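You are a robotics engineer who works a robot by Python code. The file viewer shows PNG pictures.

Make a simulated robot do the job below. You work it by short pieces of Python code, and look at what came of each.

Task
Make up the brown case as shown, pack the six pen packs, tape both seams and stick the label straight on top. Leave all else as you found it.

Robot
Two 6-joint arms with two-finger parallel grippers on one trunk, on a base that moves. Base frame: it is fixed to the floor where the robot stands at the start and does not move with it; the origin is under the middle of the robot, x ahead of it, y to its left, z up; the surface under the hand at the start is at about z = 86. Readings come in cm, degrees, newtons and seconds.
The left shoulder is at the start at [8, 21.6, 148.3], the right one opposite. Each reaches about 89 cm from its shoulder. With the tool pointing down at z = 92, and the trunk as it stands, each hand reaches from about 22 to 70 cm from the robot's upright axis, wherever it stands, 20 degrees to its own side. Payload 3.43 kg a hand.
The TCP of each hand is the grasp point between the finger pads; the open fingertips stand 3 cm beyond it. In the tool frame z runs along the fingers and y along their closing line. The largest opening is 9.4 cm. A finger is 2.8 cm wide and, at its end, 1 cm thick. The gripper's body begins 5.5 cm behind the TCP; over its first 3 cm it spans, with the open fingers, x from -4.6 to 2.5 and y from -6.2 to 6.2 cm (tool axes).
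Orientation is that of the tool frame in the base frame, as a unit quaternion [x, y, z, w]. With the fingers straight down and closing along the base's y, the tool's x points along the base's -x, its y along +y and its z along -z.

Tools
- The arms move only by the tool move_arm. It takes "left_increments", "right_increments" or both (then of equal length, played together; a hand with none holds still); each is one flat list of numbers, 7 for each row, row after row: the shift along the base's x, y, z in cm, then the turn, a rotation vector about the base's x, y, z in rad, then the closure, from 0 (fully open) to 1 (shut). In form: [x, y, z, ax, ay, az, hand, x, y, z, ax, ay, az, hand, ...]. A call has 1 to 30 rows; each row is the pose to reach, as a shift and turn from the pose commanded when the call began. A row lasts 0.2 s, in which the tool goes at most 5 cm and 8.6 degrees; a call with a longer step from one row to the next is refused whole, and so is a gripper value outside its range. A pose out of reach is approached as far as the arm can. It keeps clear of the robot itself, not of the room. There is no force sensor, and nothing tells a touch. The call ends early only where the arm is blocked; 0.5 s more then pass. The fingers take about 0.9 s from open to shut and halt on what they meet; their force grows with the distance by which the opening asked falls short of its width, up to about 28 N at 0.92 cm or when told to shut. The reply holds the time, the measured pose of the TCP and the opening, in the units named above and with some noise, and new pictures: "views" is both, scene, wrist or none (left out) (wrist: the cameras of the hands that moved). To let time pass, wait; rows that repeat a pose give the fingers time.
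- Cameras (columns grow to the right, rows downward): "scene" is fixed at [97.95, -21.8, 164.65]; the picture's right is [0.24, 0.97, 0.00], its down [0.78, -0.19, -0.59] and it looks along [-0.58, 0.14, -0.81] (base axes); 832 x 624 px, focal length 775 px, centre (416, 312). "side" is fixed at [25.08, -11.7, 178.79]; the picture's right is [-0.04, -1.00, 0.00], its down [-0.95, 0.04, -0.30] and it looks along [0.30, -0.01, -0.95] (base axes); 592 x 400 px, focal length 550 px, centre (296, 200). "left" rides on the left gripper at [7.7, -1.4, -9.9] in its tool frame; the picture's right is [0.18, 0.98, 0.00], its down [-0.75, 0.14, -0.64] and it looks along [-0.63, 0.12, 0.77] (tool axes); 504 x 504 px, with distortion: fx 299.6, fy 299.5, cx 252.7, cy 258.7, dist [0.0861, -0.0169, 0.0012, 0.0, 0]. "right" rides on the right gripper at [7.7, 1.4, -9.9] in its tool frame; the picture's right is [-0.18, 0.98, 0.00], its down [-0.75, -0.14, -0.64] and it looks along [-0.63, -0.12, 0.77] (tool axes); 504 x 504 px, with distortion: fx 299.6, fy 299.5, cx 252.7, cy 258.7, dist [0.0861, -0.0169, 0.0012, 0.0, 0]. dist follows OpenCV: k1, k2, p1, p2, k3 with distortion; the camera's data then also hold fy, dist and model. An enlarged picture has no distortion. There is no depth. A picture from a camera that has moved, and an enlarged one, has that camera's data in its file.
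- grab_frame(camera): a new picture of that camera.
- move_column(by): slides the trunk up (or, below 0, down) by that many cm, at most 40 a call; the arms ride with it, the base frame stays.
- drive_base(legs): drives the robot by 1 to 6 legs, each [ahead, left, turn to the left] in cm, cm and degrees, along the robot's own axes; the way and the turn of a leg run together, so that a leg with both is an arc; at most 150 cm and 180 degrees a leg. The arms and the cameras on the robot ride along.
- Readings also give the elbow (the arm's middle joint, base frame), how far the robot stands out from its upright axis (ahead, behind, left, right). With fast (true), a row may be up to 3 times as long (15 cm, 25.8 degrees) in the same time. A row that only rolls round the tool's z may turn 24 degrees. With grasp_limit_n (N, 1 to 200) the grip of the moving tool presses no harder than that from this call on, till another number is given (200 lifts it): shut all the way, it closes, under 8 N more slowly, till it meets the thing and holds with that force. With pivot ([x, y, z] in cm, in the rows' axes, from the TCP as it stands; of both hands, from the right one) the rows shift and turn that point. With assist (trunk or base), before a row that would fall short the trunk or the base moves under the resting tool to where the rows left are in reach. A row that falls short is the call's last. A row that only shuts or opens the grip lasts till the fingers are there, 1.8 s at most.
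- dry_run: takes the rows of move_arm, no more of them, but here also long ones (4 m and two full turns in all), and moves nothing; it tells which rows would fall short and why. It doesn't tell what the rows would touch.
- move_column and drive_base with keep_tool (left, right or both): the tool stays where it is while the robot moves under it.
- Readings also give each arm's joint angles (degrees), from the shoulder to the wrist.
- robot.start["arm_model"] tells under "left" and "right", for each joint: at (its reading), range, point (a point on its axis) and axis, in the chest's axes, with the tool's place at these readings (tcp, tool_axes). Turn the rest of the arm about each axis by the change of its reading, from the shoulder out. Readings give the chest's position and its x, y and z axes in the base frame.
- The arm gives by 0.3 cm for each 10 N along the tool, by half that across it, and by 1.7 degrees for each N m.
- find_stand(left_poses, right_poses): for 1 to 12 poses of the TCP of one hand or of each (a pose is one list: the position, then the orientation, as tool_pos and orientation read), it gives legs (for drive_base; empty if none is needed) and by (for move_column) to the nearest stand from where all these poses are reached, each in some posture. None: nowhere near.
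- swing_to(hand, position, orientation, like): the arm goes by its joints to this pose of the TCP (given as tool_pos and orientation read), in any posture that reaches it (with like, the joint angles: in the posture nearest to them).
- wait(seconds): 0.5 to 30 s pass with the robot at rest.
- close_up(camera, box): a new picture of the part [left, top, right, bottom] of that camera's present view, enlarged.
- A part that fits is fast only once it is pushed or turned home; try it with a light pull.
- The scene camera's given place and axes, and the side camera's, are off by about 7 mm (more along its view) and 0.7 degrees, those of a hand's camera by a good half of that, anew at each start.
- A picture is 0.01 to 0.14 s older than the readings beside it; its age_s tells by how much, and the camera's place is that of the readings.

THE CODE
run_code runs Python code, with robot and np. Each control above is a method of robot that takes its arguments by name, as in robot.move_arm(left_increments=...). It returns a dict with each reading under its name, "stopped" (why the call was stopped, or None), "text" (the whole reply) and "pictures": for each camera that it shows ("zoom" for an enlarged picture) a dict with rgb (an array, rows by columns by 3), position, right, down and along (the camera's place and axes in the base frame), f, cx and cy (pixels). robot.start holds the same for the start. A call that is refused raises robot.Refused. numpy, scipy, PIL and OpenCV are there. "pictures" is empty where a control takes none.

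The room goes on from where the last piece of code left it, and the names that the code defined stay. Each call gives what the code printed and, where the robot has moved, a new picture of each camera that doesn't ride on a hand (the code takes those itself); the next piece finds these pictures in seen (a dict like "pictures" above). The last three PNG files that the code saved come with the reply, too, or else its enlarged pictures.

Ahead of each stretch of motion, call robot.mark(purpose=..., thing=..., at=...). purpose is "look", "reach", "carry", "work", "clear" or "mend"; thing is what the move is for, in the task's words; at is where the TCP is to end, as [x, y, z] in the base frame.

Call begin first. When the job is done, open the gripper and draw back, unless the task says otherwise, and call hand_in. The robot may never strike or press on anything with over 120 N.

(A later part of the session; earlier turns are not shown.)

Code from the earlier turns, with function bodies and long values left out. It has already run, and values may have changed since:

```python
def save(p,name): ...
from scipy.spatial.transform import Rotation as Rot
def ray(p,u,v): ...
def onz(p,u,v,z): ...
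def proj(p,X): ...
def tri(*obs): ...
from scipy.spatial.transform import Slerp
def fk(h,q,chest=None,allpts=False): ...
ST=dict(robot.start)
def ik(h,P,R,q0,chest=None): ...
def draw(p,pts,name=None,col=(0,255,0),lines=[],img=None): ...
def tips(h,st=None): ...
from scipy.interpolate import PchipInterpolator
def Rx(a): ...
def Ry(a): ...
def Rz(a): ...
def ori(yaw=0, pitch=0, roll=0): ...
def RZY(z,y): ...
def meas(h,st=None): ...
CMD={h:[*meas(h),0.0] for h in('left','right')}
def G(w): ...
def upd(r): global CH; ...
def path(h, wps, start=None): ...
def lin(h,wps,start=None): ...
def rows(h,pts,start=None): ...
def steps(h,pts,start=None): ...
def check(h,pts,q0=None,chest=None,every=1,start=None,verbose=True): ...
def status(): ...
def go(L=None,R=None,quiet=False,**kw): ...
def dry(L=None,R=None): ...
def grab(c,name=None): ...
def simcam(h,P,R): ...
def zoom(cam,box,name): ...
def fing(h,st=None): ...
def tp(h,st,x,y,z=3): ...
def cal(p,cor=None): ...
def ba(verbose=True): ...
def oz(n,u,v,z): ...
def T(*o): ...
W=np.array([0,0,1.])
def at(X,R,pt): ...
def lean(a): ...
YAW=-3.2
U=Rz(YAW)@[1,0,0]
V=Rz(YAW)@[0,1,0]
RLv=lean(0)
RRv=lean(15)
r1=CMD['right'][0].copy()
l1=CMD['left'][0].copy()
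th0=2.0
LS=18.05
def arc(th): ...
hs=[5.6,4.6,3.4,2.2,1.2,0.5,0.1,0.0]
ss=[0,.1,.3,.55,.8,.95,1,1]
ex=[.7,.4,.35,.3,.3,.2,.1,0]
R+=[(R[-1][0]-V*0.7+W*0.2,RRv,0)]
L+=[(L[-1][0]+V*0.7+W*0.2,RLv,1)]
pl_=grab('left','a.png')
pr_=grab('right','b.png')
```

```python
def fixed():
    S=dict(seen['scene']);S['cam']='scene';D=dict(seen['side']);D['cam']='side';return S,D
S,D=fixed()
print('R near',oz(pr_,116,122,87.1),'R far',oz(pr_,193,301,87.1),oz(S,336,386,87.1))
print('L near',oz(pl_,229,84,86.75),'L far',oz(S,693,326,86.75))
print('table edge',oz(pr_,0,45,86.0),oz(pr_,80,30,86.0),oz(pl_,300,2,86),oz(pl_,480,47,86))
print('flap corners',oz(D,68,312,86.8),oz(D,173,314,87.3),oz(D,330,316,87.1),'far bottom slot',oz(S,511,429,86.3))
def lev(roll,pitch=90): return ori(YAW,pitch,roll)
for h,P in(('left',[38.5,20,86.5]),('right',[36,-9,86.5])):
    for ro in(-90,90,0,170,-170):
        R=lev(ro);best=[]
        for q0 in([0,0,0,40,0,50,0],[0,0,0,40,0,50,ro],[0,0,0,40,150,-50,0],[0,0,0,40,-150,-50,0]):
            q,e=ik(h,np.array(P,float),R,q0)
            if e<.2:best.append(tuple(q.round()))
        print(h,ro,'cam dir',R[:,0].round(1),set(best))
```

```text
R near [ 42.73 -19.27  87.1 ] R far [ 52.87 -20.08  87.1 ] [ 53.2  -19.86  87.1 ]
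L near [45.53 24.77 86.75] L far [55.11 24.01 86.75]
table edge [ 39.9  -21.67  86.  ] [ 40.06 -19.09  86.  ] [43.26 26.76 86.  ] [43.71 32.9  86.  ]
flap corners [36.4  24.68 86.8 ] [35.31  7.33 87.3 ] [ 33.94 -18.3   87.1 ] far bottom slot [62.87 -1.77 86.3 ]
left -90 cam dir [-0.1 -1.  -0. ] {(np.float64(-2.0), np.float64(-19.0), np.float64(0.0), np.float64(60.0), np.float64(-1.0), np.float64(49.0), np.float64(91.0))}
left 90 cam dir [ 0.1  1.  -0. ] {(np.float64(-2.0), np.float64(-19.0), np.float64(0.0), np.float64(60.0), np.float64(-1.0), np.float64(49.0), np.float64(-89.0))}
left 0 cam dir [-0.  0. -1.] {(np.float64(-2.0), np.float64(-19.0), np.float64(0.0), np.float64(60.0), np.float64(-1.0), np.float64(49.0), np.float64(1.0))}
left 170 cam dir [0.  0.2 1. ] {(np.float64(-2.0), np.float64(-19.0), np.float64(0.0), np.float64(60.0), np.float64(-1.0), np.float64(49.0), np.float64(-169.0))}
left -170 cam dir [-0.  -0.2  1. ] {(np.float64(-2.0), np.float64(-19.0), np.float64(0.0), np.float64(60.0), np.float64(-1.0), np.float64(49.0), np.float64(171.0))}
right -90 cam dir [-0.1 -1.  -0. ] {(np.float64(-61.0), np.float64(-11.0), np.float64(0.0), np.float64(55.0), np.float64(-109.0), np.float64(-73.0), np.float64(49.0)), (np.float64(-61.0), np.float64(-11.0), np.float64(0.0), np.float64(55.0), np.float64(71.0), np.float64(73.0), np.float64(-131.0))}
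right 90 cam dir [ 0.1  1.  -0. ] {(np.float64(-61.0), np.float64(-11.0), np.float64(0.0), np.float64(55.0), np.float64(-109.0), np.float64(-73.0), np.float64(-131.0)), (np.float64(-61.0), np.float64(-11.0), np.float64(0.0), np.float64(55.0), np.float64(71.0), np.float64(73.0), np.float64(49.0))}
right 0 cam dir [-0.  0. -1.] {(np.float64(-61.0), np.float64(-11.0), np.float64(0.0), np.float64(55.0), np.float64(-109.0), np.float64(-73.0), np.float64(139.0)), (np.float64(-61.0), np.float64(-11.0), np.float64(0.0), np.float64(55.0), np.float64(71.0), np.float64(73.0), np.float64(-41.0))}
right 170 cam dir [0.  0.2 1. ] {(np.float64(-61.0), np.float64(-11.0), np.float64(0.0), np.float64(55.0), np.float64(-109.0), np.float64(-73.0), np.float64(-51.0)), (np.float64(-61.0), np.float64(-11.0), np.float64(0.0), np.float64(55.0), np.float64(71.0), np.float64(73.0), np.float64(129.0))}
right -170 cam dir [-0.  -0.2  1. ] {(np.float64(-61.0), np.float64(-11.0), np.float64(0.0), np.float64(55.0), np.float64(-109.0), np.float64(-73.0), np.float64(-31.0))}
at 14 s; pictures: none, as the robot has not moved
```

```python
YAW=-3.3; U=Rz(YAW)@[1,0,0]; V=Rz(YAW)@[0,1,0]; TZ=86.0
C0=np.array([49.1,2.37,0.])
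def uv(u,v,z,C=None): return (C0 if C is None else C)+U*u+V*v+W*z
def about(P,R,c,axis,deg):
    M=Rot.from_rotvec(np.array(axis)*np.radians(deg)).as_matrix(); return c+M@(P-c),M@R
def slerp(A,B,t): return Slerp([0,1],Rot.from_matrix([A,B]))(t).as_matrix()
RL1=lev(-90);RR1=lev(90)
a=CMD['left'][1];b=CMD['right'][1]
L=path('left',[(uv(0.5,22.8,93),slerp(a,RL1,.1),G(1),2),(uv(-12,20,93),slerp(a,RL1,.62),G(4),8),(uv(-18,19,87.5),slerp(a,RL1,.94),G(4),5),(uv(-18,19,86.45),RL1,G(4),1)])
R=path('right',[(uv(-0.8,-18,94.5),slerp(b,RR1,.1),G(8),2),(uv(-11,-14,95),slerp(b,RR1,.62),G(3),8),(uv(-17.8,-11.3,88),slerp(b,RR1,.94),G(2),5),(uv(-17.8,-11,86.5),RR1,G(1.8),1)])
QL=check('left',L);QR=check('right',R);print(QR.round())
dry(L,R)
P,Rr=uv(-11.3,-11,86.45),RR1
roll=[(*about(P,Rr,uv(0,-4,86.3),U,-t),1) for t in np.linspace(0,120,16)]
Q=check('right',roll,QR[-1],start=roll[0]);print(Q.round())
```

```text
left n 16 step 2.4 7.8 bad [] 
  min [  7. -32.   0.  63.   4. -92. -68.] max [ 45.  10.   0. 105. 142. -53.   1.] end [ 28. -25.   0.  63. 142. -59. -68.]
right n 16 step 2.5 7.3 bad [(10, 0.0, 112), (11, 2.5, 17), (12, 6.1, 12), (13, 9.8, 9), (14, 13.2, 7), (15, 16.3, 4)] 
  min [-62. -35.   0.  93. -85. -92.   7.] max [  2.   4.   0. 111.  36. -10. 172.] end [-62. -25.   0.  99. -75. -61. 172.]
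[[  1.   4.   0.  93.  18. -92.   7.]
 [  1.   1.   0.  98.  20. -90.  10.]
 [  2.  -3.   0. 102.  23. -84.  13.]
 [  2.  -8.   0. 105.  26. -77.  15.]
 [  2. -13.   0. 108.  28. -69.  18.]
 [  2. -18.   0. 110.  31. -61.  20.]
 [ -0. -23.   0. 111.  33. -50.  22.]
 [ -3. -27.   0. 111.  35. -39.  24.]
 [ -9. -31.   0. 110.  36. -26.  29.]
 [-16. -33.   0. 108.  25. -12.  46.]
 [-29. -35.   0. 105. -80. -10. 159.]
 [-43. -34.   0. 103. -85. -27. 172.]
 [-52. -33.   0. 103. -80. -40. 172.]
 [-58. -30.   0. 102. -77. -49. 172.]
 [-61. -27.   0. 100. -76. -56. 172.]
 [-62. -25.   0.  99. -75. -61. 172.]]
left hand would fall short: row 9, 10, 11, 12, 13, 14, 15, 16 (row 9: the arm would meet the robot's body; short by 1.5 cm and 6.0 degrees; no clear posture reaches the last pose from here; it does with the base 10.0 cm ahead and 0.0 to the left; it does with the tool turned by [1.0, 11.0, 11.0] degrees about the base axes; with assist the robot looks for a place from which the rows are in reach)
right hand would fall short: row 11, 12, 13, 14, 15, 16 (row 11: the arm can't take that pose from this posture; short by 1.3 cm and 5.0 degrees; no clear posture reaches the last pose from here; it does with the base 0.0 cm ahead and 10.0 to the left; it does with the tool turned by [1.0, 21.0, 21.0] degrees about the base axes; with assist the robot looks for a place from which the rows are in reach)
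right n 16 step 1.0 8.0 bad [(0, 14.6, 17), (1, 12.3, 10), (2, 9.8, 6), (3, 7.1, 4), (4, 4.3, 5), (5, 1.6, 5)] 
  min [ -70.  -22.    0.   62. -104.  -76.   92.] max [-45.  -3.   0.  96. -77. -44. 172.] end [-70.  -3.   0.  62. -99. -76.  92.]
[[ -45.  -22.    0.   96.  -77.  -44.  172.]
 [ -53.  -21.    0.   92.  -82.  -55.  172.]
 [ -58.  -20.    0.   88.  -87.  -61.  172.]
 [ -61.  -18.    0.   84.  -92.  -65.  172.]
 [ -63.  -17.    0.   79.  -97.  -68.  172.]
 [ -63.  -15.    0.   73. -101.  -69.  172.]
 [ -63.  -14.    0.   70. -104.  -70.  168.]
 [ -64.  -13.    0.   71. -103.  -71.  158.]
 [ -64.  -13.    0.   72. -102.  -71.  149.]
 [ -65.  -12.    0.   72. -101.  -72.  140.]
 [ -66.  -11.    0.   72. -100.  -72.  131.]
 [ -67.  -10.    0.   71. -100.  -73.  122.]
 [ -68.   -8.    0.   69.  -99.  -74.  114.]
 [ -69.   -7.    0.   67.  -99.  -74.  107.]
 [ -69.   -5.    0.   65.  -99.  -75.   99.]
 [ -70.   -3.    0.   62.  -99.  -76.   92.]]
at 14 s; pictures: scene, side
```

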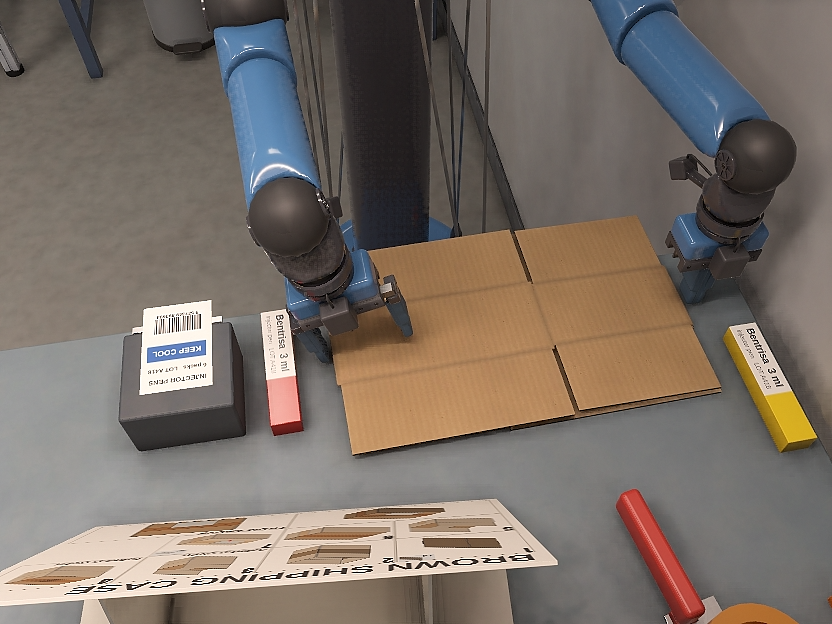

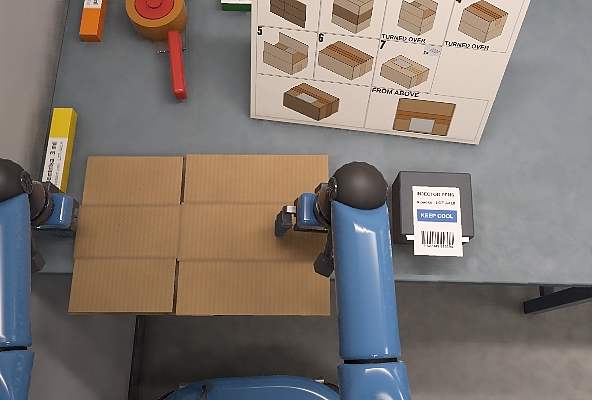

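```python
def chest(dx=0,dy=0,dz=0): return (np.array([dx,dy,148.3+dz]),np.eye(3))
ch=chest(-12,0,-3)
def shifted(h,d): return [CMD[h][0]+np.array(d),CMD[h][1],CMD[h][2]]
def jpath(h,qs,ns,gs,ch=None):
    T=np.r_[0,np.cumsum(ns)];t=np.arange(1,T[-1]+1)
    Q=PchipInterpolator(T,np.array(qs,float))(t);g=np.interp(t,T,gs)
    return [(*fk(h,q,ch),float(x)) for q,x in zip(Q,g)],Q
for h,P,Rs in(('left',uv(-11.3,19,86.4),[Rz(y)@lev(r) for y in(0,25) for r in(90,-90)]),('right',uv(-11.3,-11,86.45),[lev(-90)])):
    for R_ in Rs:
        s=1 if h=='left' else -1
        for j7 in(-90,90):
            q,e=ik(h,P,R_,[0,0,0,50,s*120,-60,j7],ch)
            if e<.1:print(h,R_[:,2].round(1),R_[:,0].round(1),q.round())
q,e=ik('right',uv(-11.3,-11,86.45),lev(-90),[0,0,0,50,-120,-60,50],ch)
roll=[(*about(uv(-11.3,-11,86.45),lev(-90),uv(0,-4,86.3),U,-t),1) for t in np.linspace(0,120,16)]
Q=check('right',roll,q,ch,start=roll[0])
# two-hand turn from level to down, cameras up
for h,v in(('left',12),('right',-14)):
    s=1 if h=='left' else -1
    pts=[(np.array([40+12*t,v,95+20*np.sin(t*np.pi/2)]),lev(180,90-90*t),1) for t in np.linspace(0,1,16)]
    q,e=ik(h,*pts[0][:2],[0,0,0,50,s*130,-60,s*30],ch)
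    Q=check(h,pts,q,ch,start=pts[0]);print(Q[::3].round())
```

```text
left [ 1.  -0.1 -0. ] [ 0.1  1.  -0. ] [  4.  -6.   0.  58. -12.  39. -81.]
left [ 0.9  0.4 -0. ] [-0.4  0.9 -0. ] [ -17.   -2.    0.   54.   52.   52. -128.]
left [ 0.9  0.4 -0. ] [ 0.4 -0.9 -0. ] [-17.  -2.   0.  54.  52.  52.  52.]
right [ 1.  -0.1 -0. ] [-0.1 -1.  -0. ] [ -35.   -1.    0.   53. -128.  -52.   51.]
right [ 1.  -0.1 -0. ] [-0.1 -1.  -0. ] [ -35.   -1.    0.   53. -128.  -52.   51.]
right n 16 step 1.0 8.0 bad [] 
  min [ -50.   -6.    0.   53. -128.  -57.  -89.] max [ -35.    4.    0.   71. -108.  -49.   51.] end [ -50.    4.    0.   60. -108.  -57.  -89.]
left n 16 step 2.2 6.0 bad [(0, 5.1, 0), (1, 4.1, 13), (2, 0.0, 45), (5, 0.4, 12), (6, 1.5, 11), (7, 2.5, 11), (8, 3.3, 10), (9, 4.0, 9), (10, 4.7, 8), (11, 5.2, 6), (12, 5.7, 5), (13, 6.2, 6), (14, 7.1, 8), (15, 8.0, 10)] 
  min [-18. -14.   0.  74. 120. -16.   4.] max [ -7.  44.   0. 115. 164. 115.  62.] end [-15.  44.   0.  74. 164. 115.   4.]
[[ -7. -13.   0.  86. 164. -16.  15.]
 [-17. -12.   0. 105. 148.  26.  34.]
 [-18.  -1.   0. 115. 164.  61.  16.]
 [-18.  15.   0. 112. 164.  92.  12.]
 [-17.  30.   0. 100. 164. 112.   7.]
 [-15.  44.   0.  74. 164. 115.   4.]]
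right n 16 step 2.2 6.0 bad [(2, 0.0, 34), (13, 0.9, 6), (14, 2.4, 9), (15, 3.3, 11)] 
  min [ -20.  -13.    0.   73. -127. -115. -169.] max [ -8.  45.   0. 116.   0. -23. -49.] end [  -8.   45.    0.   73.    0. -115. -169.]
[[ -20.  -11.    0.   82. -127.  -30.  -49.]
 [ -18.  -12.    0.  105.  -43.  -30. -134.]
 [ -15.   -1.    0.  116.  -16.  -63. -161.]
 [ -12.   15.    0.  113.   -9.  -93. -168.]
 [ -10.   30.    0.  100.   -4. -113. -169.]
 [  -8.   45.    0.   73.    0. -115. -169.]]
at 14 s; pictures: none, as the robot has not moved
```

```python
robot.mark(purpose='reach',thing='brown case',at=list(uv(-17,17,86.5)))
L=path('left',[(CMD['left'][0]+[0,0,4],None,None,2),(CMD['left'][0]+[0,-4,12],Rz(10)@ori(YAW,12),G(2),3)])
R=path('right',[(CMD['right'][0]+[0,0.5,4],None,None,2),(CMD['right'][0]+[0,4,11],ori(YAW,12,-10),G(6),3)])
go(L,R,quiet=True)
def ride(r):
    upd(r)
    if r['stopped']:print('STOPPED',r['stopped'],r['text'][:400])
    for h in('left','right'):CMD[h][:2]=meas(h)
ride(robot.drive_base(legs=[[-10,0,0]]))
ride(robot.move_column(by=-5))
status();print(ST['robot x, y, heading'])
```

```text
left [40.46 21.66 96.59] err [0. 0. 0.] ang 0.0 w 1.97 q [  -0.    6.    0.  107.   -2. -101.    7.]
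right [ 38.03 -12.41  96.95] err [0. 0. 0.] ang 0.0 w 6.0 q [ -15.    4.    0.  110.   -4. -102.    7.]
t 18.4 chest [-9.88, -0.01, 143.32]
[-9.57, -0.14, 0.1]
at 18 s; pictures: scene, side
```

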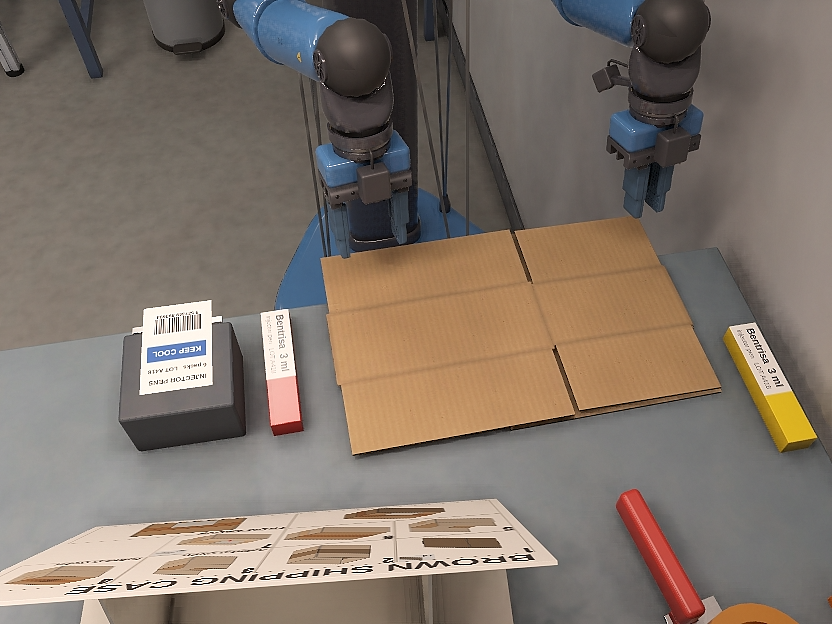

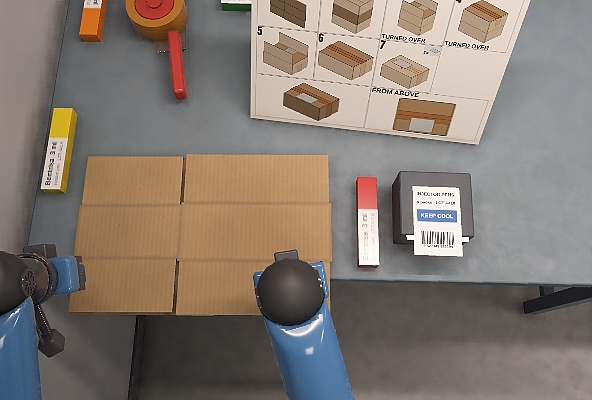

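```python
RL1=Rz(25)@lev(90);RR1=lev(-90)
PL1=uv(-11.6,18.5,86.45);PR1=uv(-11.3,-11,86.45)
SL=PL1-RL1[:,2]*6.8;SR=PR1-U*6.5
a=CMD['left'][1];b=CMD['right'][1]
L=path('left',[(SL+[1.5,1.5,5.5],slerp(a,RL1,.62),G(3.5),10),(SL,RL1,G(3.5),6)])
R=path('right',[(SR+[1.5,-2,5.5],slerp(b,RR1,.62),G(3),10),(SR,RR1,G(1.7),6)])
QL=check('left',L);QR=check('right',R);print(np.c_[QL,QR].round())
dry(L,R)
```

```text
left n 16 step 1.1 6.7 bad [] 
  min [ -35.  -19.    0.   71. -111.  -98.    1.] max [ -3.   3.   0. 113.  -7. -61.  40.] end [ -34.  -15.    0.   71. -111.  -62.   40.]
right n 16 step 1.1 6.8 bad [] 
  min [ -52.  -17.    0.   70. -111.  -99.    3.] max [-18.   1.   0. 114.  -9. -61.  39.] end [ -51.  -14.    0.   70. -111.  -61.   39.]
[[  -3.    3.    0.  110.   -7.  -98.    4.  -18.    1.    0.  112.   -9.  -99.    5.]
 [  -6.   -0.    0.  112.  -12.  -95.    3.  -21.   -1.    0.  113.  -14.  -95.    3.]
 [  -9.   -3.    0.  113.  -17.  -91.    1.  -25.   -4.    0.  114.  -19.  -91.    3.]
 [ -12.   -6.    0.  113.  -22.  -87.    1.  -28.   -7.    0.  114.  -24.  -87.    3.]
 [ -15.   -9.    0.  113.  -28.  -83.    1.  -32.   -9.    0.  114.  -30.  -83.    3.]
 [ -18.  -11.    0.  113.  -34.  -78.    2.  -35.  -11.    0.  112.  -36.  -79.    4.]
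 [ -21.  -13.    0.  111.  -40.  -74.    4.  -38.  -13.    0.  111.  -42.  -75.    6.]
 [ -24.  -15.    0.  109.  -46.  -71.    6.  -41.  -15.    0.  108.  -48.  -72.    8.]
 [ -26.  -17.    0.  107.  -53.  -68.    9.  -44.  -16.    0.  106.  -55.  -69.   11.]
 [ -29.  -18.    0.  104.  -60.  -65.   12.  -47.  -17.    0.  102.  -61.  -66.   14.]
 [ -31.  -19.    0.  100.  -68.  -63.   16.  -49.  -17.    0.   98.  -69.  -64.   17.]
 [ -32.  -19.    0.   96.  -76.  -62.   20.  -50.  -17.    0.   94.  -77.  -63.   21.]
 [ -34.  -19.    0.   91.  -84.  -61.   25.  -52.  -17.    0.   89.  -85.  -61.   25.]
 [ -34.  -18.    0.   85.  -93.  -61.   30.  -52.  -16.    0.   83.  -93.  -61.   30.]
 [ -35.  -17.    0.   78. -102.  -61.   35.  -52.  -15.    0.   77. -102.  -61.   35.]
 [ -34.  -15.    0.   71. -111.  -62.   40.  -51.  -14.    0.   70. -111.  -61.   39.]]
every row is in reach
at 18 s; pictures: scene, side
```

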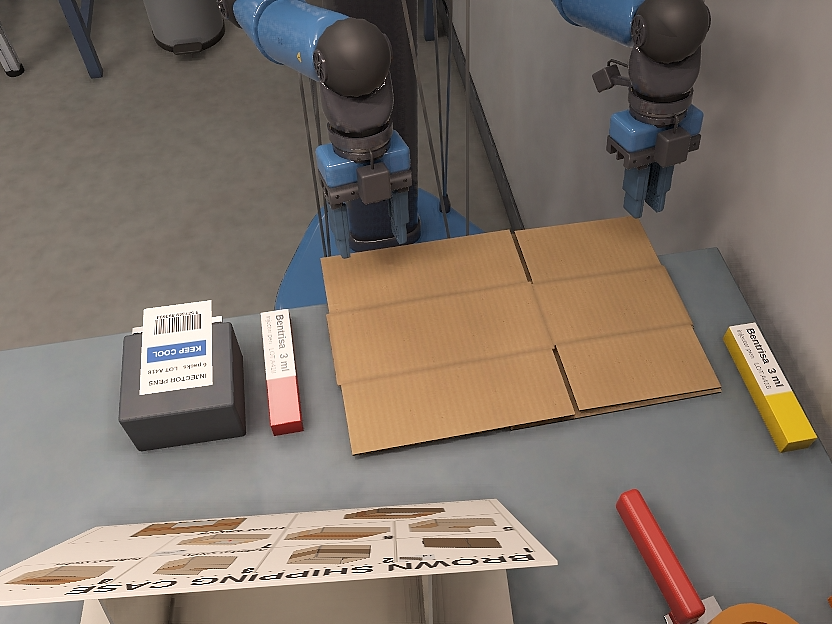

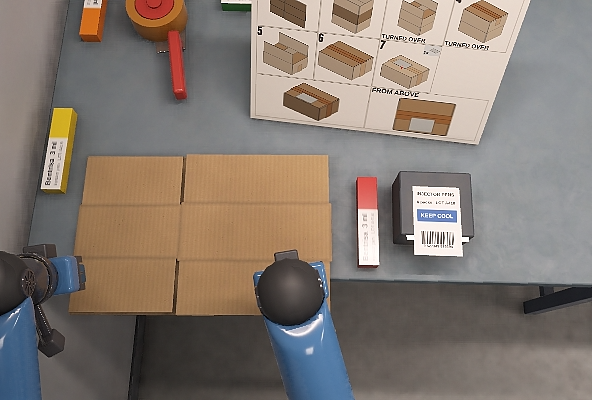

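```python
go(L,R)
pl_=grab('left','a.png');pr_=grab('right','b.png')
```

```text
left [32.2  19.13 86.27] err [-0.07  0.14 -0.18] ang 0.2 w 3.47 q [ -34.  -15.    0.   71. -112.  -62.   40.]
right [30.58 -7.65 86.29] err [-0.12 -0.06 -0.16] ang 0.4 w 1.7 q [ -52.  -14.    0.   69. -112.  -62.   40.]
t 22.0 chest [-9.81, -0.06, 143.35]
at 22 s; pictures: scene, side, a.png, b.png
```

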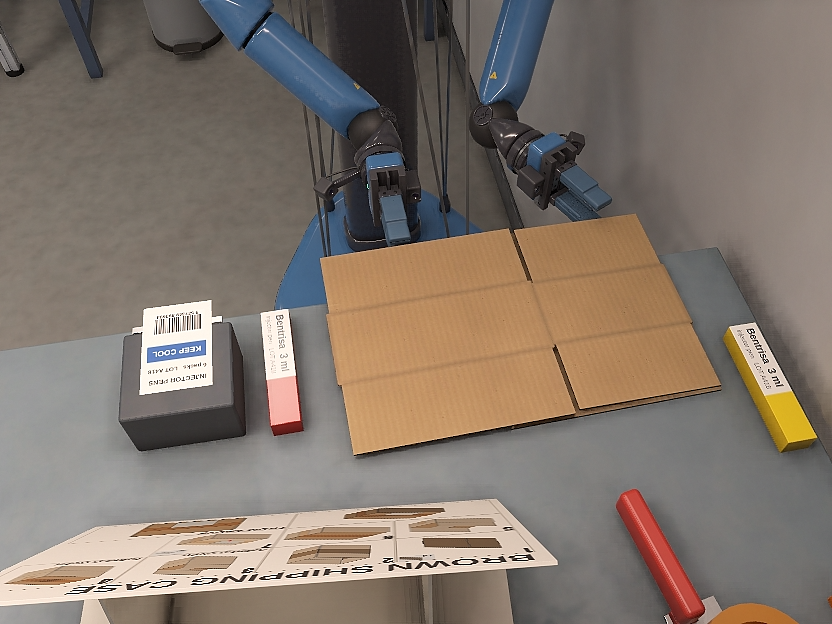

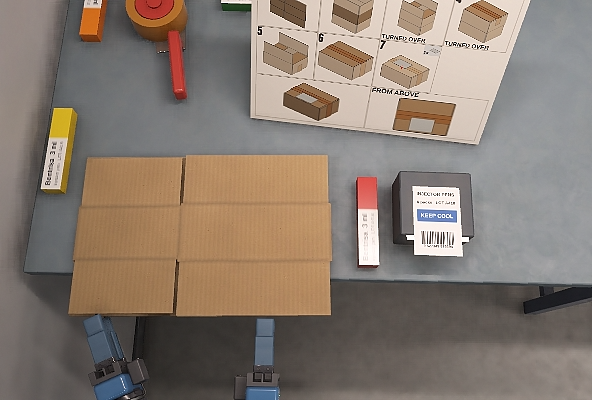

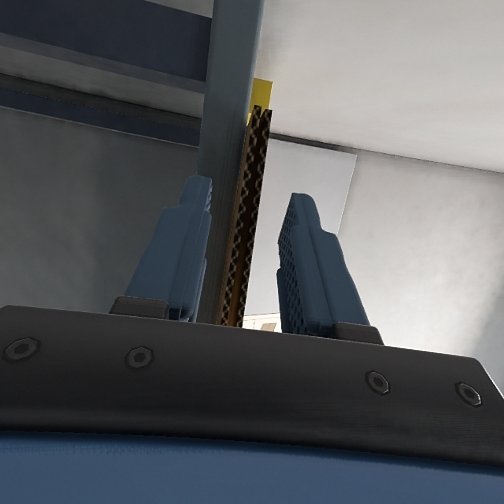

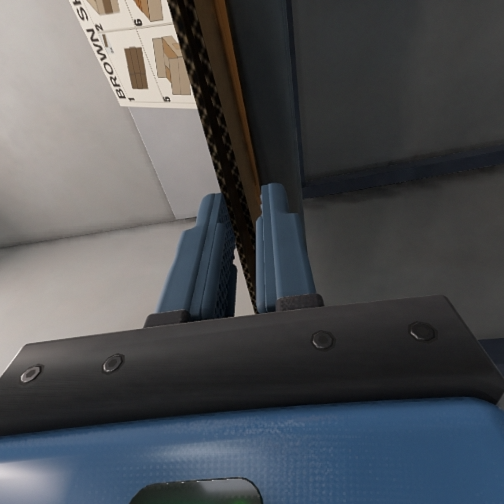

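```python
za_=zoom('left',[170,90,330,330],'a.png');zb_=zoom('right',[150,0,330,320],'b.png')
S,D=fixed()
print('flap corners',oz(D,68,314,86.8),oz(D,173,315,87.3),oz(D,330,316,87.1),'fold',oz(S,692,323,86.75),oz(S,336,386,87.1))
def onu(p,u,v,uu,C=None):
    o,d=ray(cal(p),u,v);c=C0 if C is None else C;X=o+d*((uu-(o-c)@U)/(d@U));return X
def touv(X,C=None):
    c=C0 if C is None else C;return np.array([(X-c)@U,(X-c)@V,X[2]])
```

```text
flap corners [36.08 24.65 86.8 ] [35.15  7.33 87.3 ] [ 33.94 -18.3   87.1 ] fold [54.67 24.08 86.75] [ 53.2  -19.86  87.1 ]
at 22 s; pictures: a.png, b.png
```

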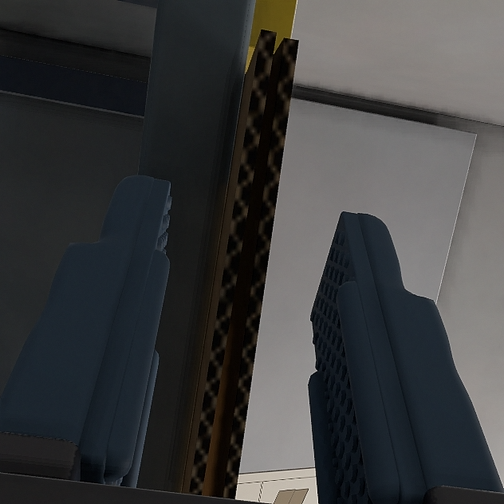

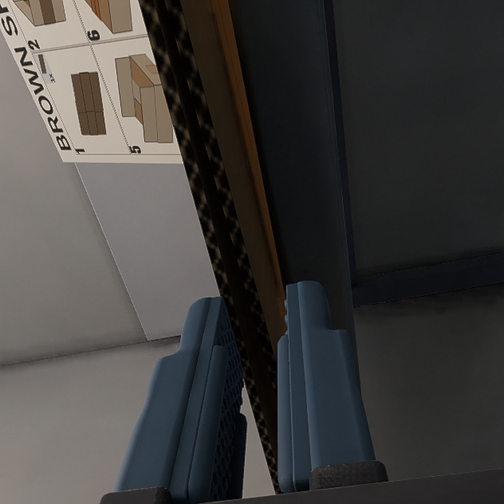

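```python
for p,pts,uu in((za_,[(262,30),(276,30),(284,39),(299,39),(208,400),(222,400),(236,400),(248,400)],-14.2),(zb_,[(166,100),(182,100),(192,100),(208,100),(205,240),(218,240),(228,240),(240,240)],-13.9)):
    print([touv(onu(p,u,v,uu))[1:] for u,v in pts])
```

```text
[array([21.52, 86.11]), array([21.58, 86.4 ]), array([21.44, 86.6 ]), array([21.5 , 86.92]), array([13.18, 86.22]), array([13.23, 86.56]), array([13.28, 86.9 ]), array([13.32, 87.19])]
[array([-17.07,  87.64]), array([-17.  ,  87.26]), array([-16.96,  87.03]), array([-16.88,  86.65]), array([-13.62,  87.66]), array([-13.55,  87.3 ]), array([-13.5 ,  87.02]), array([-13.43,  86.68])]
at 22 s; pictures: none, as the robot has not moved
```

```python
PL1=uv(-11.7,18.5,86.68)
robot.mark(purpose='reach',thing='brown case',at=list(PL1))
L=path('left',[(PL1,RL1,G(2.6),4)])+[(PL1,RL1,1.0)]
go(L,quiet=True)
bend=[(*about(PL1,RL1,uv(-5.1,0,86.65),V,t),1.0) for t in (3,9,16,23,28,30)]
print(bend[-1][0]);check('left',bend)
robot.mark(purpose='work',thing='brown case',at=list(bend[-1][0]))
go(bend)
pl_=grab('left','a.png');pr_=grab('right','b.png')
```

```text
[39.38 21.46 89.98]
left n 6 step 0.8 7.0 bad [] 
  min [ -20.  -15.    0.   71. -117.  -48.  -31.] max [-17. -11.   0.  96. -59. -40.  38.] end [-17. -14.   0.  96. -59. -44. -31.]
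left [39.4  21.54 90.43] err [0.02 0.08 0.45] ang 3.0 w 1.51 q [-18. -14.   0.  96. -63. -43. -26.]
right [30.58 -7.49 86.28] err [-0.12  0.1  -0.17] ang 0.4 w 1.7 q [ -52.  -14.    0.   69. -111.  -62.   40.]
t 25.4 chest [-9.96, -0.09, 143.24]
at 25 s; pictures: scene, side, a.png, b.png
```

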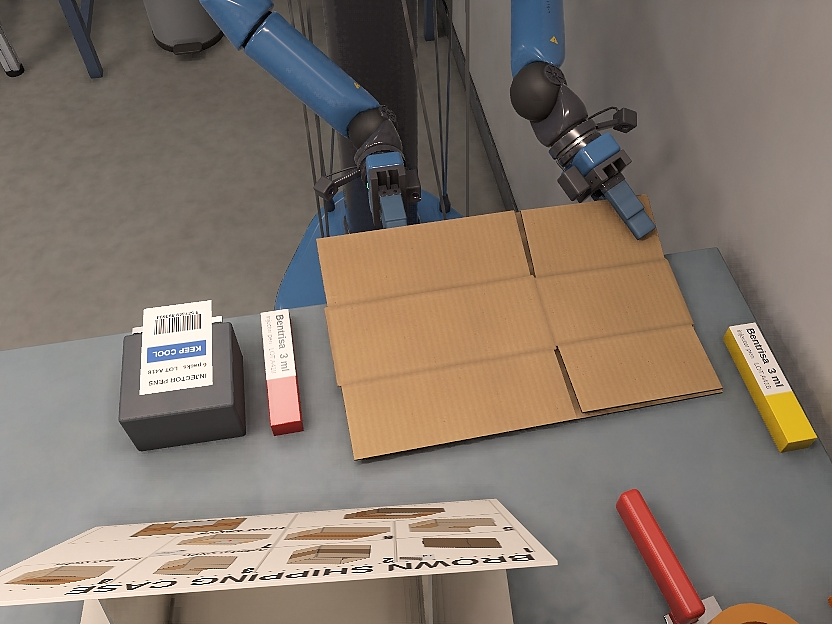

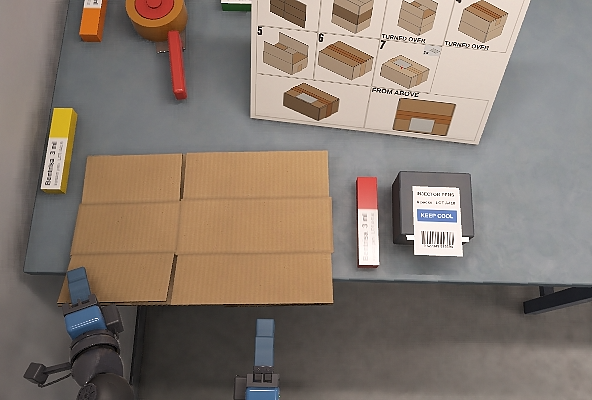

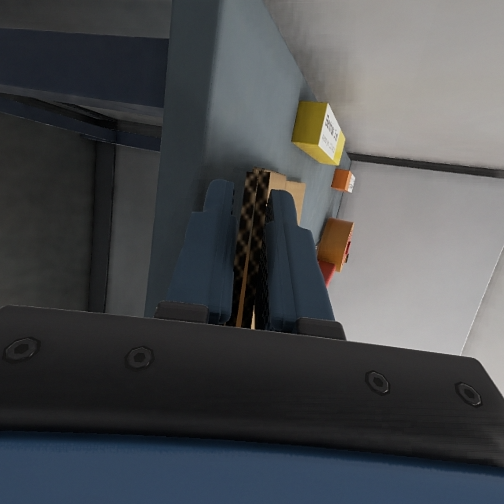

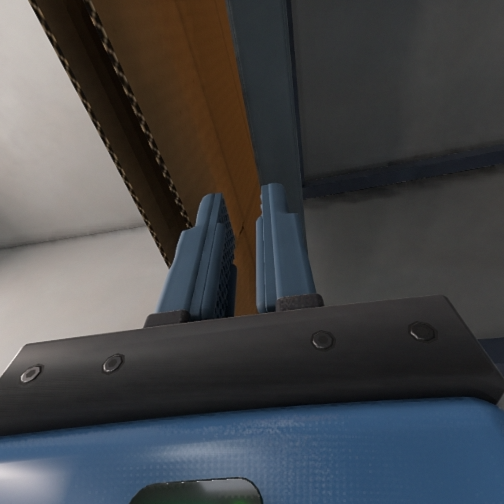

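```python
zb_=zoom('right',[20,0,300,280],'a.png')
z1=zoom('scene',[300,190,540,370],'b.png')
z2=zoom('side',[50,235,210,335],'c.png')
S,D=fixed()
print('NR flap corner',T((S,317,239),(D,333,302)),'NR wall',T((S,324,307),(D,333,252)),'FR flap',T((S,353,459),(D,328,150)),'top long NL',T((S,515,211),(D,171,303)))
for uu in(-13.5,):
    print([touv(onu(pr_,u,v,uu))[1:] for u,v in[(33,0),(100,130),(168,262),(85,0),(137,115),(190,228)]])
```

```text
NR flap corner (array([ 35.52, -18.51,  92.58]), [0.01, 0.01]) NR wall (array([ 43.95, -19.29,  90.  ]), [0.07, 0.07]) FR flap (array([ 62.95, -19.7 ,  87.88]), [0.05, 0.05]) top long NL (array([36.47,  6.67, 92.11]), [0.01, 0.01])
[array([-19.64,  92.21]), array([-15.44,  92.22]), array([-7.64, 92.17]), array([-19.37,  90.48]), array([-15.74,  90.37]), array([-9.78, 90.05])]
at 25 s; pictures: a.png, b.png, c.png
```

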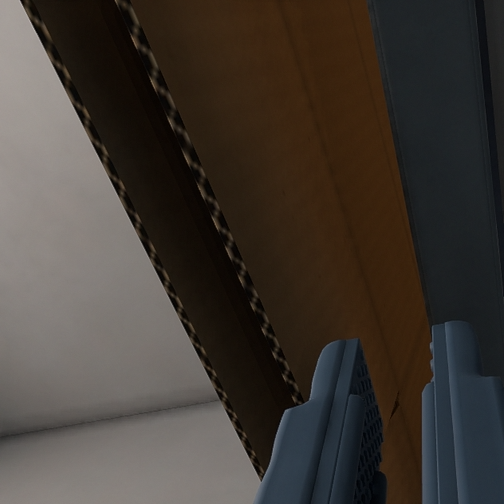

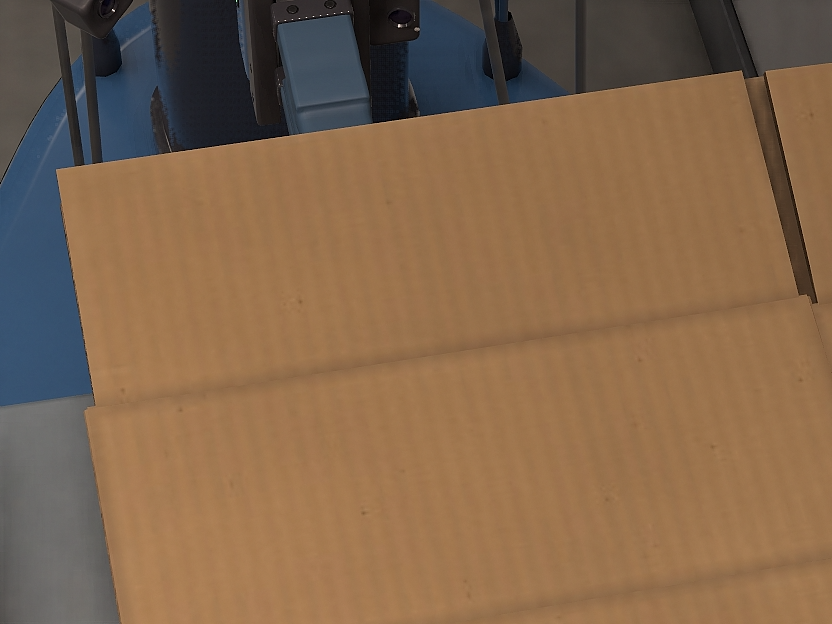

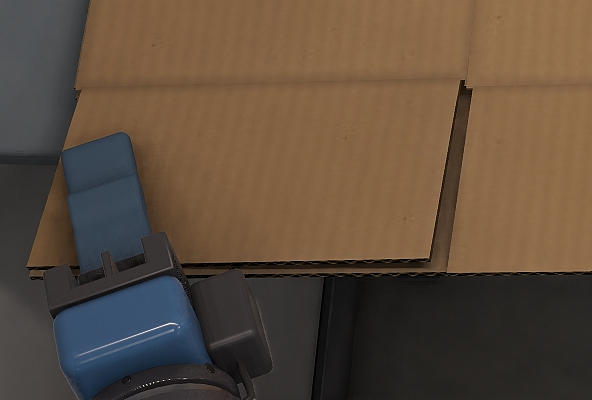

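```python
bend=[]
for t,dz in((33,.4),(38,.9),(43,1.3),(47,1.6),(48,1.7)):
    P,R_=about(PL1,RL1,uv(-5.1,0,86.65),V,t);bend.append((P-W*dz,R_,1.0))
check('left',bend)
robot.mark(purpose='work',thing='brown case',at=list(bend[-1][0]))
go(bend)
pl_=grab('left','a.png');pr_=grab('right','b.png')
```

```text
left n 5 step 0.4 5.0 bad [] 
  min [-17. -13.   0.  97. -54. -60. -58.] max [-15.  -7.   0.  98. -38. -46. -37.] end [-15.  -7.   0.  98. -38. -60. -58.]
left [40.57 21.32 90.68] err [-0.12 -0.07  0.81] ang 4.2 w 1.61 q [-16.  -9.   0.  99. -41. -57. -55.]
right [30.54 -7.59 86.44] err [-0.16 -0.   -0.01] ang 0.4 w 1.7 q [ -52.  -14.    0.   69. -111.  -62.   40.]
t 26.8 chest [-10.11, -0.0, 143.34]
at 27 s; pictures: scene, side, a.png, b.png
```

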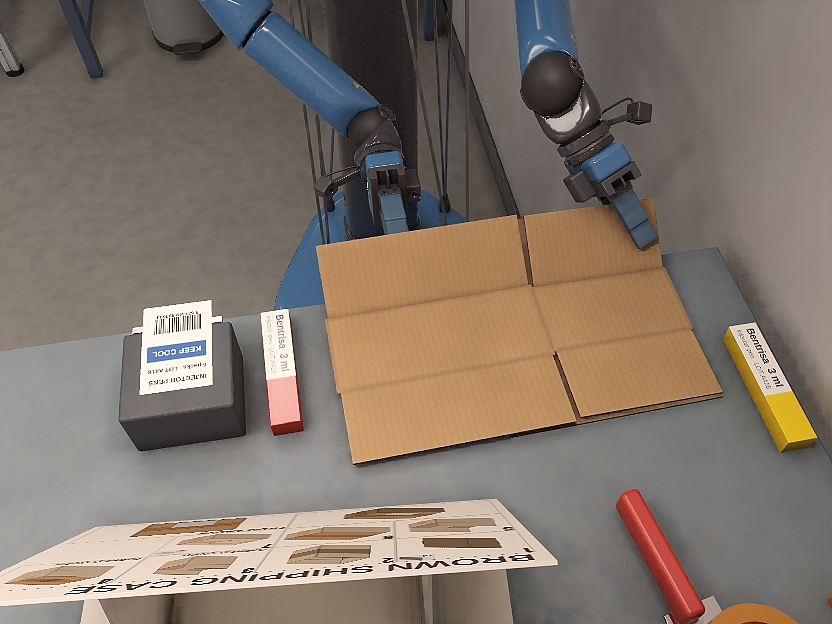

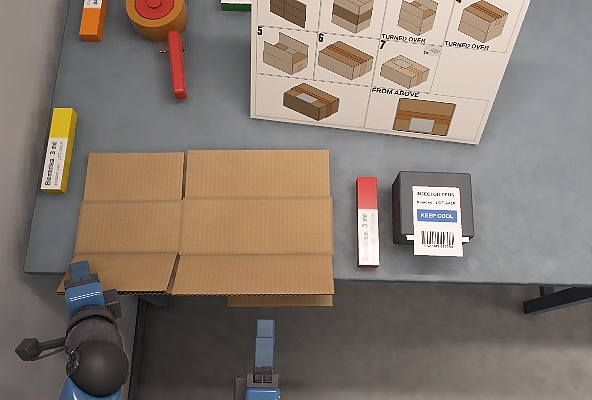

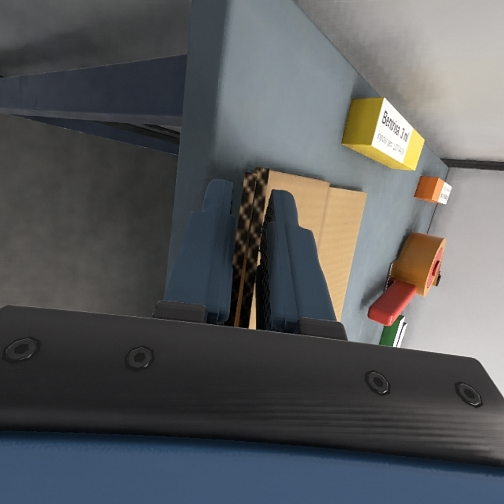

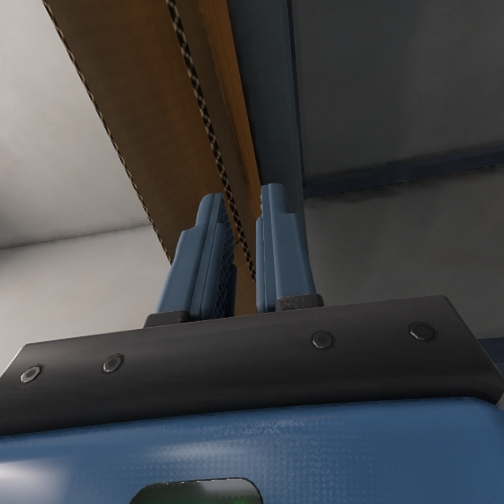

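```python
S,D=fixed()
print('NR flap corner',T((S,316,246),(D,333,292)),'NR wall',T((S,325,319),(D,333,253)),'FR wall',T((S,336,394),(D,333,197)),'FR flap',T((S,352,463),(D,329,150)),'FL wall',T((S,694,329),(D,80,202)),'NL wall',T((S,665,268),(D,73,254)))
c1=oz(D,228,306,87.3);c2=oz(D,333,305,87.5);print(c1,c2,touv(c1),touv(c2))
print([touv(onu(pr_,u,v,-12.7))[1:] for u,v in[(170,0),(212,140),(252,275)]])
```

```text
NR flap corner (array([ 36.98, -18.7 ,  93.02]), [0.12, 0.12]) NR wall (array([ 44.22, -19.43,  87.92]), [0.06, 0.06]) FR wall (array([ 54.32, -20.05,  87.25]), [0.01, 0.01]) FR flap (array([ 63.15, -19.9 ,  87.39]), [0.03, 0.03]) FL wall (array([55.41, 24.18, 86.52]), [0.1, 0.1]) NL wall (array([46.05, 24.48, 86.95]), [0.1, 0.1])
[36.23 -1.65 87.3 ] [ 35.65 -18.87  87.5 ] [-12.62  -4.75  87.3 ] [-12.2  -21.98  87.5 ]
[array([-18.95,  87.71]), array([-14.02,  87.59]), array([-5.03, 87.38])]
at 27 s; pictures: none, as the robot has not moved
```

```python
YAW=-2.0; U=Rz(YAW)@[1,0,0]; V=Rz(YAW)@[0,1,0]; C0=np.array([50.0,2.3,0])
RR2=Rot.from_rotvec(V*np.radians(1.5)).as_matrix()@Rz(-25)@lev(-90)
PR2=np.array([37.1,-8.6,87.45])
R=path('right',[(PR2-RR2[:,2]*5.8,slerp(CMD['right'][1],RR2,.85),G(2.0),3),(PR2,RR2,G(2.0),4)])+[(PR2,RR2,1.0)]
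check('right',R)
roll=[(*about(PR2,RR2,uv(0,-4,86.3),U,-t),1) for t in np.linspace(0,120,16)]
check('right',roll,start=roll[0],q0=ik('right',PR2,RR2,ST['right_joint angles'])[0])
robot.mark(purpose='reach',thing='brown case',at=list(PR2))
go(None,R)
pr_=grab('right','b.png')
```

```text
right n 8 step 2.1 6.7 bad [] 
  min [ -57.  -10.    0.   57. -103.  -81.   30.] max [-47.   2.   0.  68. -93. -69.  34.] end [-47.   2.   0.  57. -97. -75.  31.]
right n 16 step 1.0 8.0 bad [] 
  min [ -48.    2.    0.   41. -145.  -83.  -61.] max [-46.   8.   0.  57. -97. -72.  31.] end [ -46.    8.    0.   41. -145.  -72.  -61.]
left [40.69 21.34 90.63] err [ 0.   -0.05  0.76] ang 3.8 w 1.54 q [-16.  -9.   0.  99. -41. -57. -55.]
right [37.03 -8.74 87.26] err [-0.07 -0.14 -0.19] ang 0.8 w 0.74 q [-47.   2.   0.  57. -97. -75.  30.]
t 29.8 chest [-10.03, 0.06, 143.27]
at 30 s; pictures: scene, side, b.png
```

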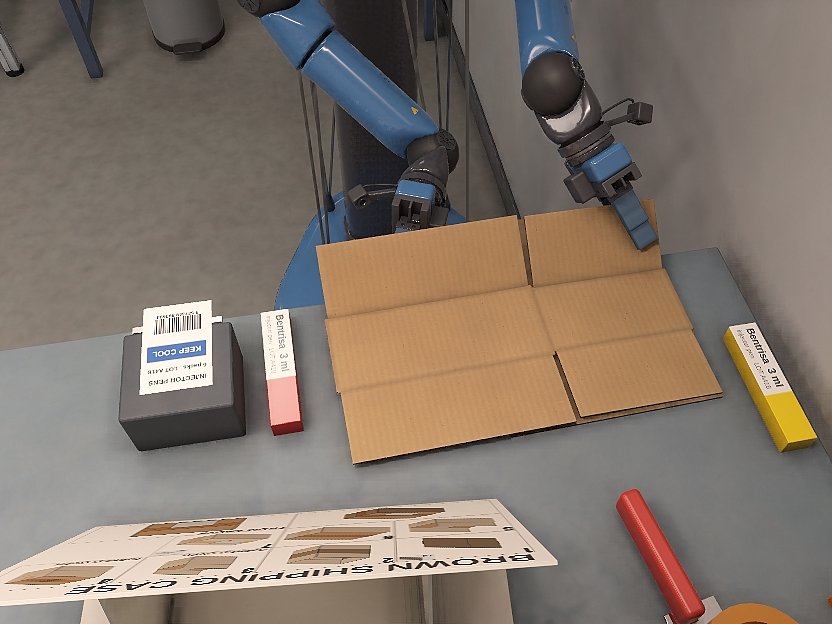

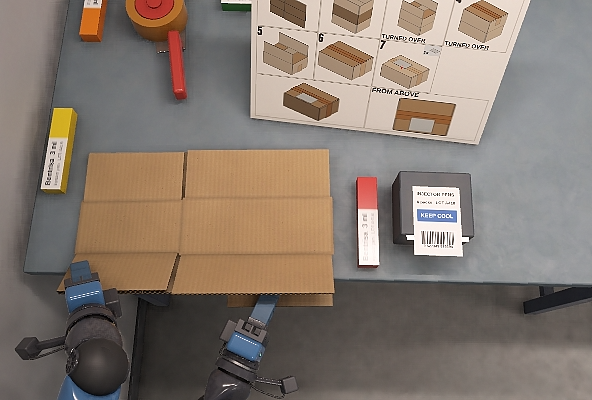

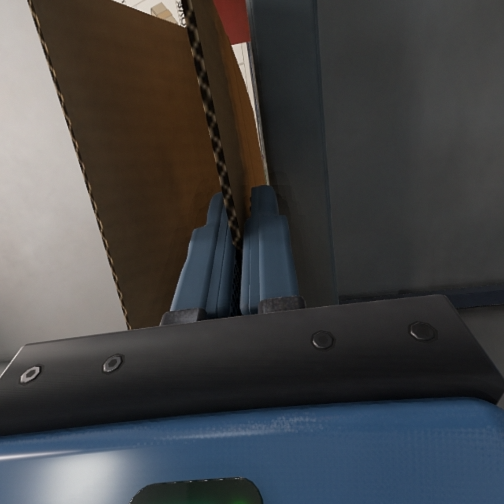

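```python
zoom('right',[180,160,310,330],'a.png');zoom('left',[180,150,340,330],'b.png');zoom('side',[220,275,320,345],'c.png');
```

```text
at 30 s; pictures: a.png, b.png, c.png
```

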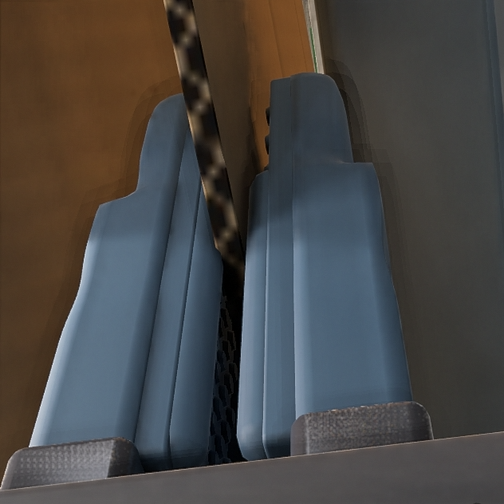

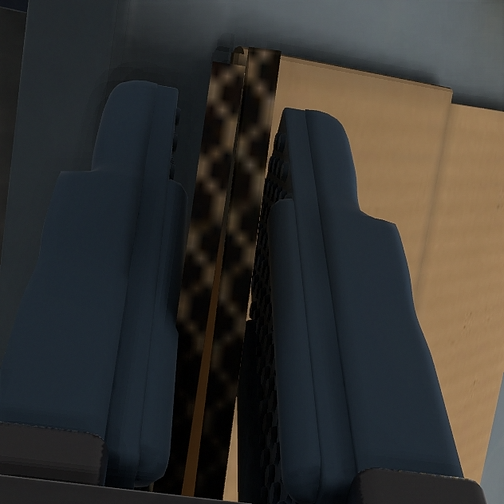

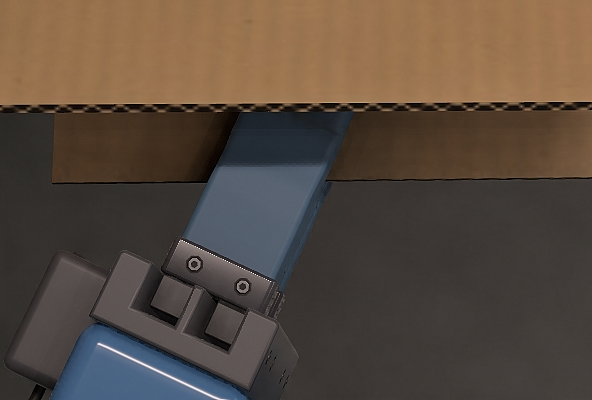

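```python
P,R_=about(PL1,RL1,uv(-5.6,0,86.65),V,22)
L=path('left',[(P-W*0.3,R_,G(1.2),4),(P-W*0.4-R_[:,2]*0.8,R_,G(4.5),3),(P-W*0.8-R_[:,2]*8,R_,G(4.5),4)])
check('left',L)
robot.mark(purpose='clear',thing='brown case',at=list(L[-1][0]))
go(L)
pl_=grab('left','a.png');pr_=grab('right','b.png');zoom('right',[180,160,310,330],'c.png');
```

```text
left n 11 step 2.5 6.5 bad [] 
  min [-33. -23.   0.  90. -76. -55. -49.] max [-16. -10.   0. 101. -44. -40.  -8.] end [-33. -23.   0. 101. -74. -55.  -8.]
left [32.04 18.7  91.07] err [-0.03  0.18 -0.02] ang 0.2 w 4.53 q [-33. -23.   0. 101. -74. -54.  -8.]
right [37.22 -8.5  87.48] err [0.12 0.1  0.03] ang 0.2 w 0.73 q [-47.   2.   0.  58. -97. -75.  30.]
t 32.5 chest [-9.89, 0.1, 143.22]
at 33 s; pictures: scene, side, a.png, b.png, c.png
```

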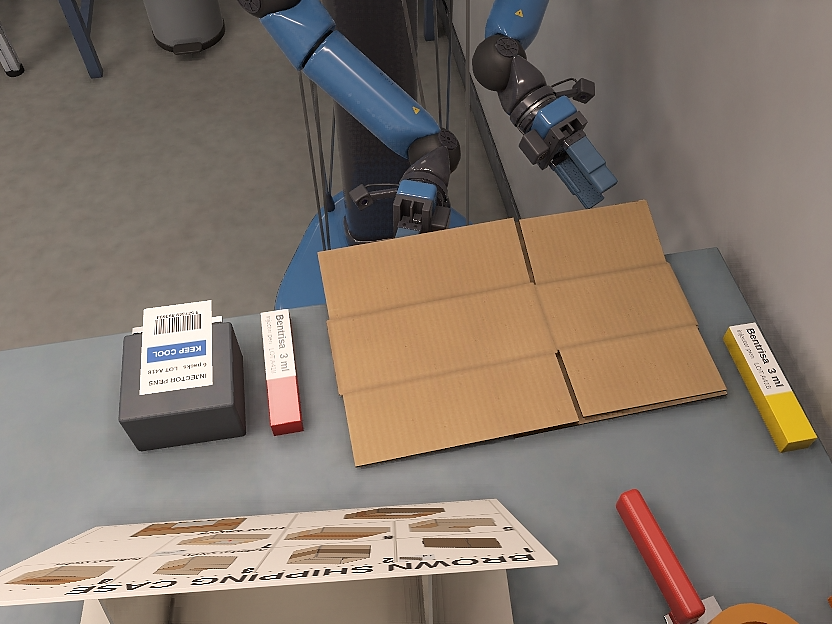

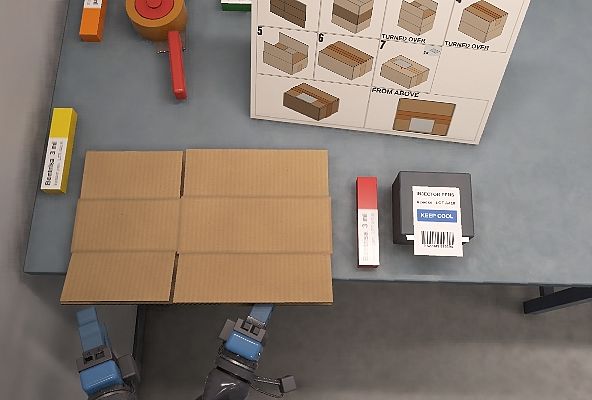

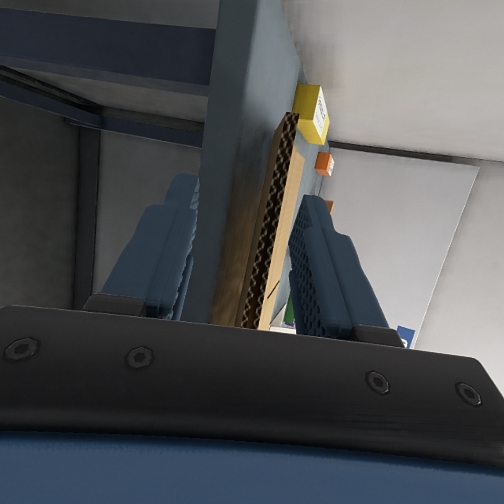

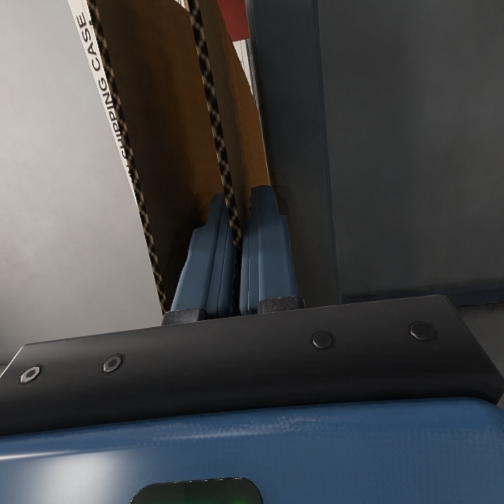

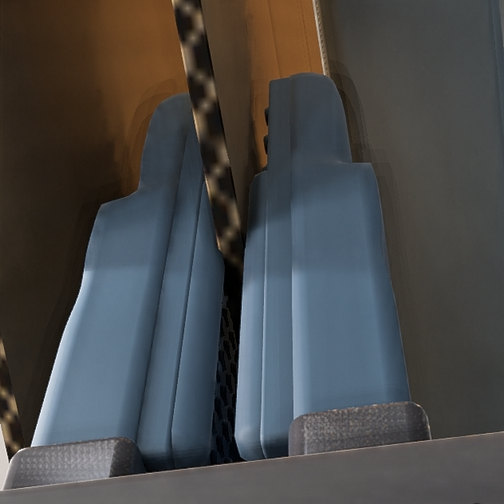

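```python
S,D=fixed()
pts={'NR flap':T((S,318,252),(D,333,302)),'NR wall':T((S,327,320),(D,332,253)),'FR wall':T((S,338,395),(D,331,197)),'FR flap':T((S,355,466),(D,328,150)),'FL wall':T((S,698,325),(D,78,199)),'NL wall':T((S,670,262),(D,71,251)),'NL flap':T((S,645,200),(D,60,302)),'FL flap':T((S,726,389),(D,86,151)),'top crease F':T((S,556,351),(D,180,197))}
for k,v in pts.items():print(k,v,touv(v[0]))
```

```text
NR flap (array([ 35.78, -18.66,  90.45]), [0.02, 0.02]) [-13.48 -21.44  90.45]
NR wall (array([ 44.28, -19.24,  87.72]), [0.02, 0.02]) [ -4.97 -21.73  87.72]
FR wall (array([ 54.39, -19.79,  87.04]), [0.07, 0.07]) [  5.16 -21.92  87.04]
FR flap (array([ 63.35, -19.7 ,  86.94]), [0.03, 0.03]) [ 14.11 -21.52  86.94]
FL wall (array([55.62, 24.18, 87.65]), [0.05, 0.05]) [ 4.85 22.06 87.65]
NL wall (array([46.29, 24.45, 88.4 ]), [0.07, 0.07]) [-4.48 22.01 88.4 ]
NL flap (array([37.51, 24.4 , 90.78]), [0.07, 0.07]) [-13.26  21.65  90.78]
FL flap (array([64.55, 23.39, 87.7 ]), [0.1, 0.1]) [13.81 21.58 87.7 ]
top crease F (array([55.16,  6.32, 87.85]), [0.2, 0.2]) [ 5.02  4.2  87.85]
at 33 s; pictures: none, as the robot has not moved
```

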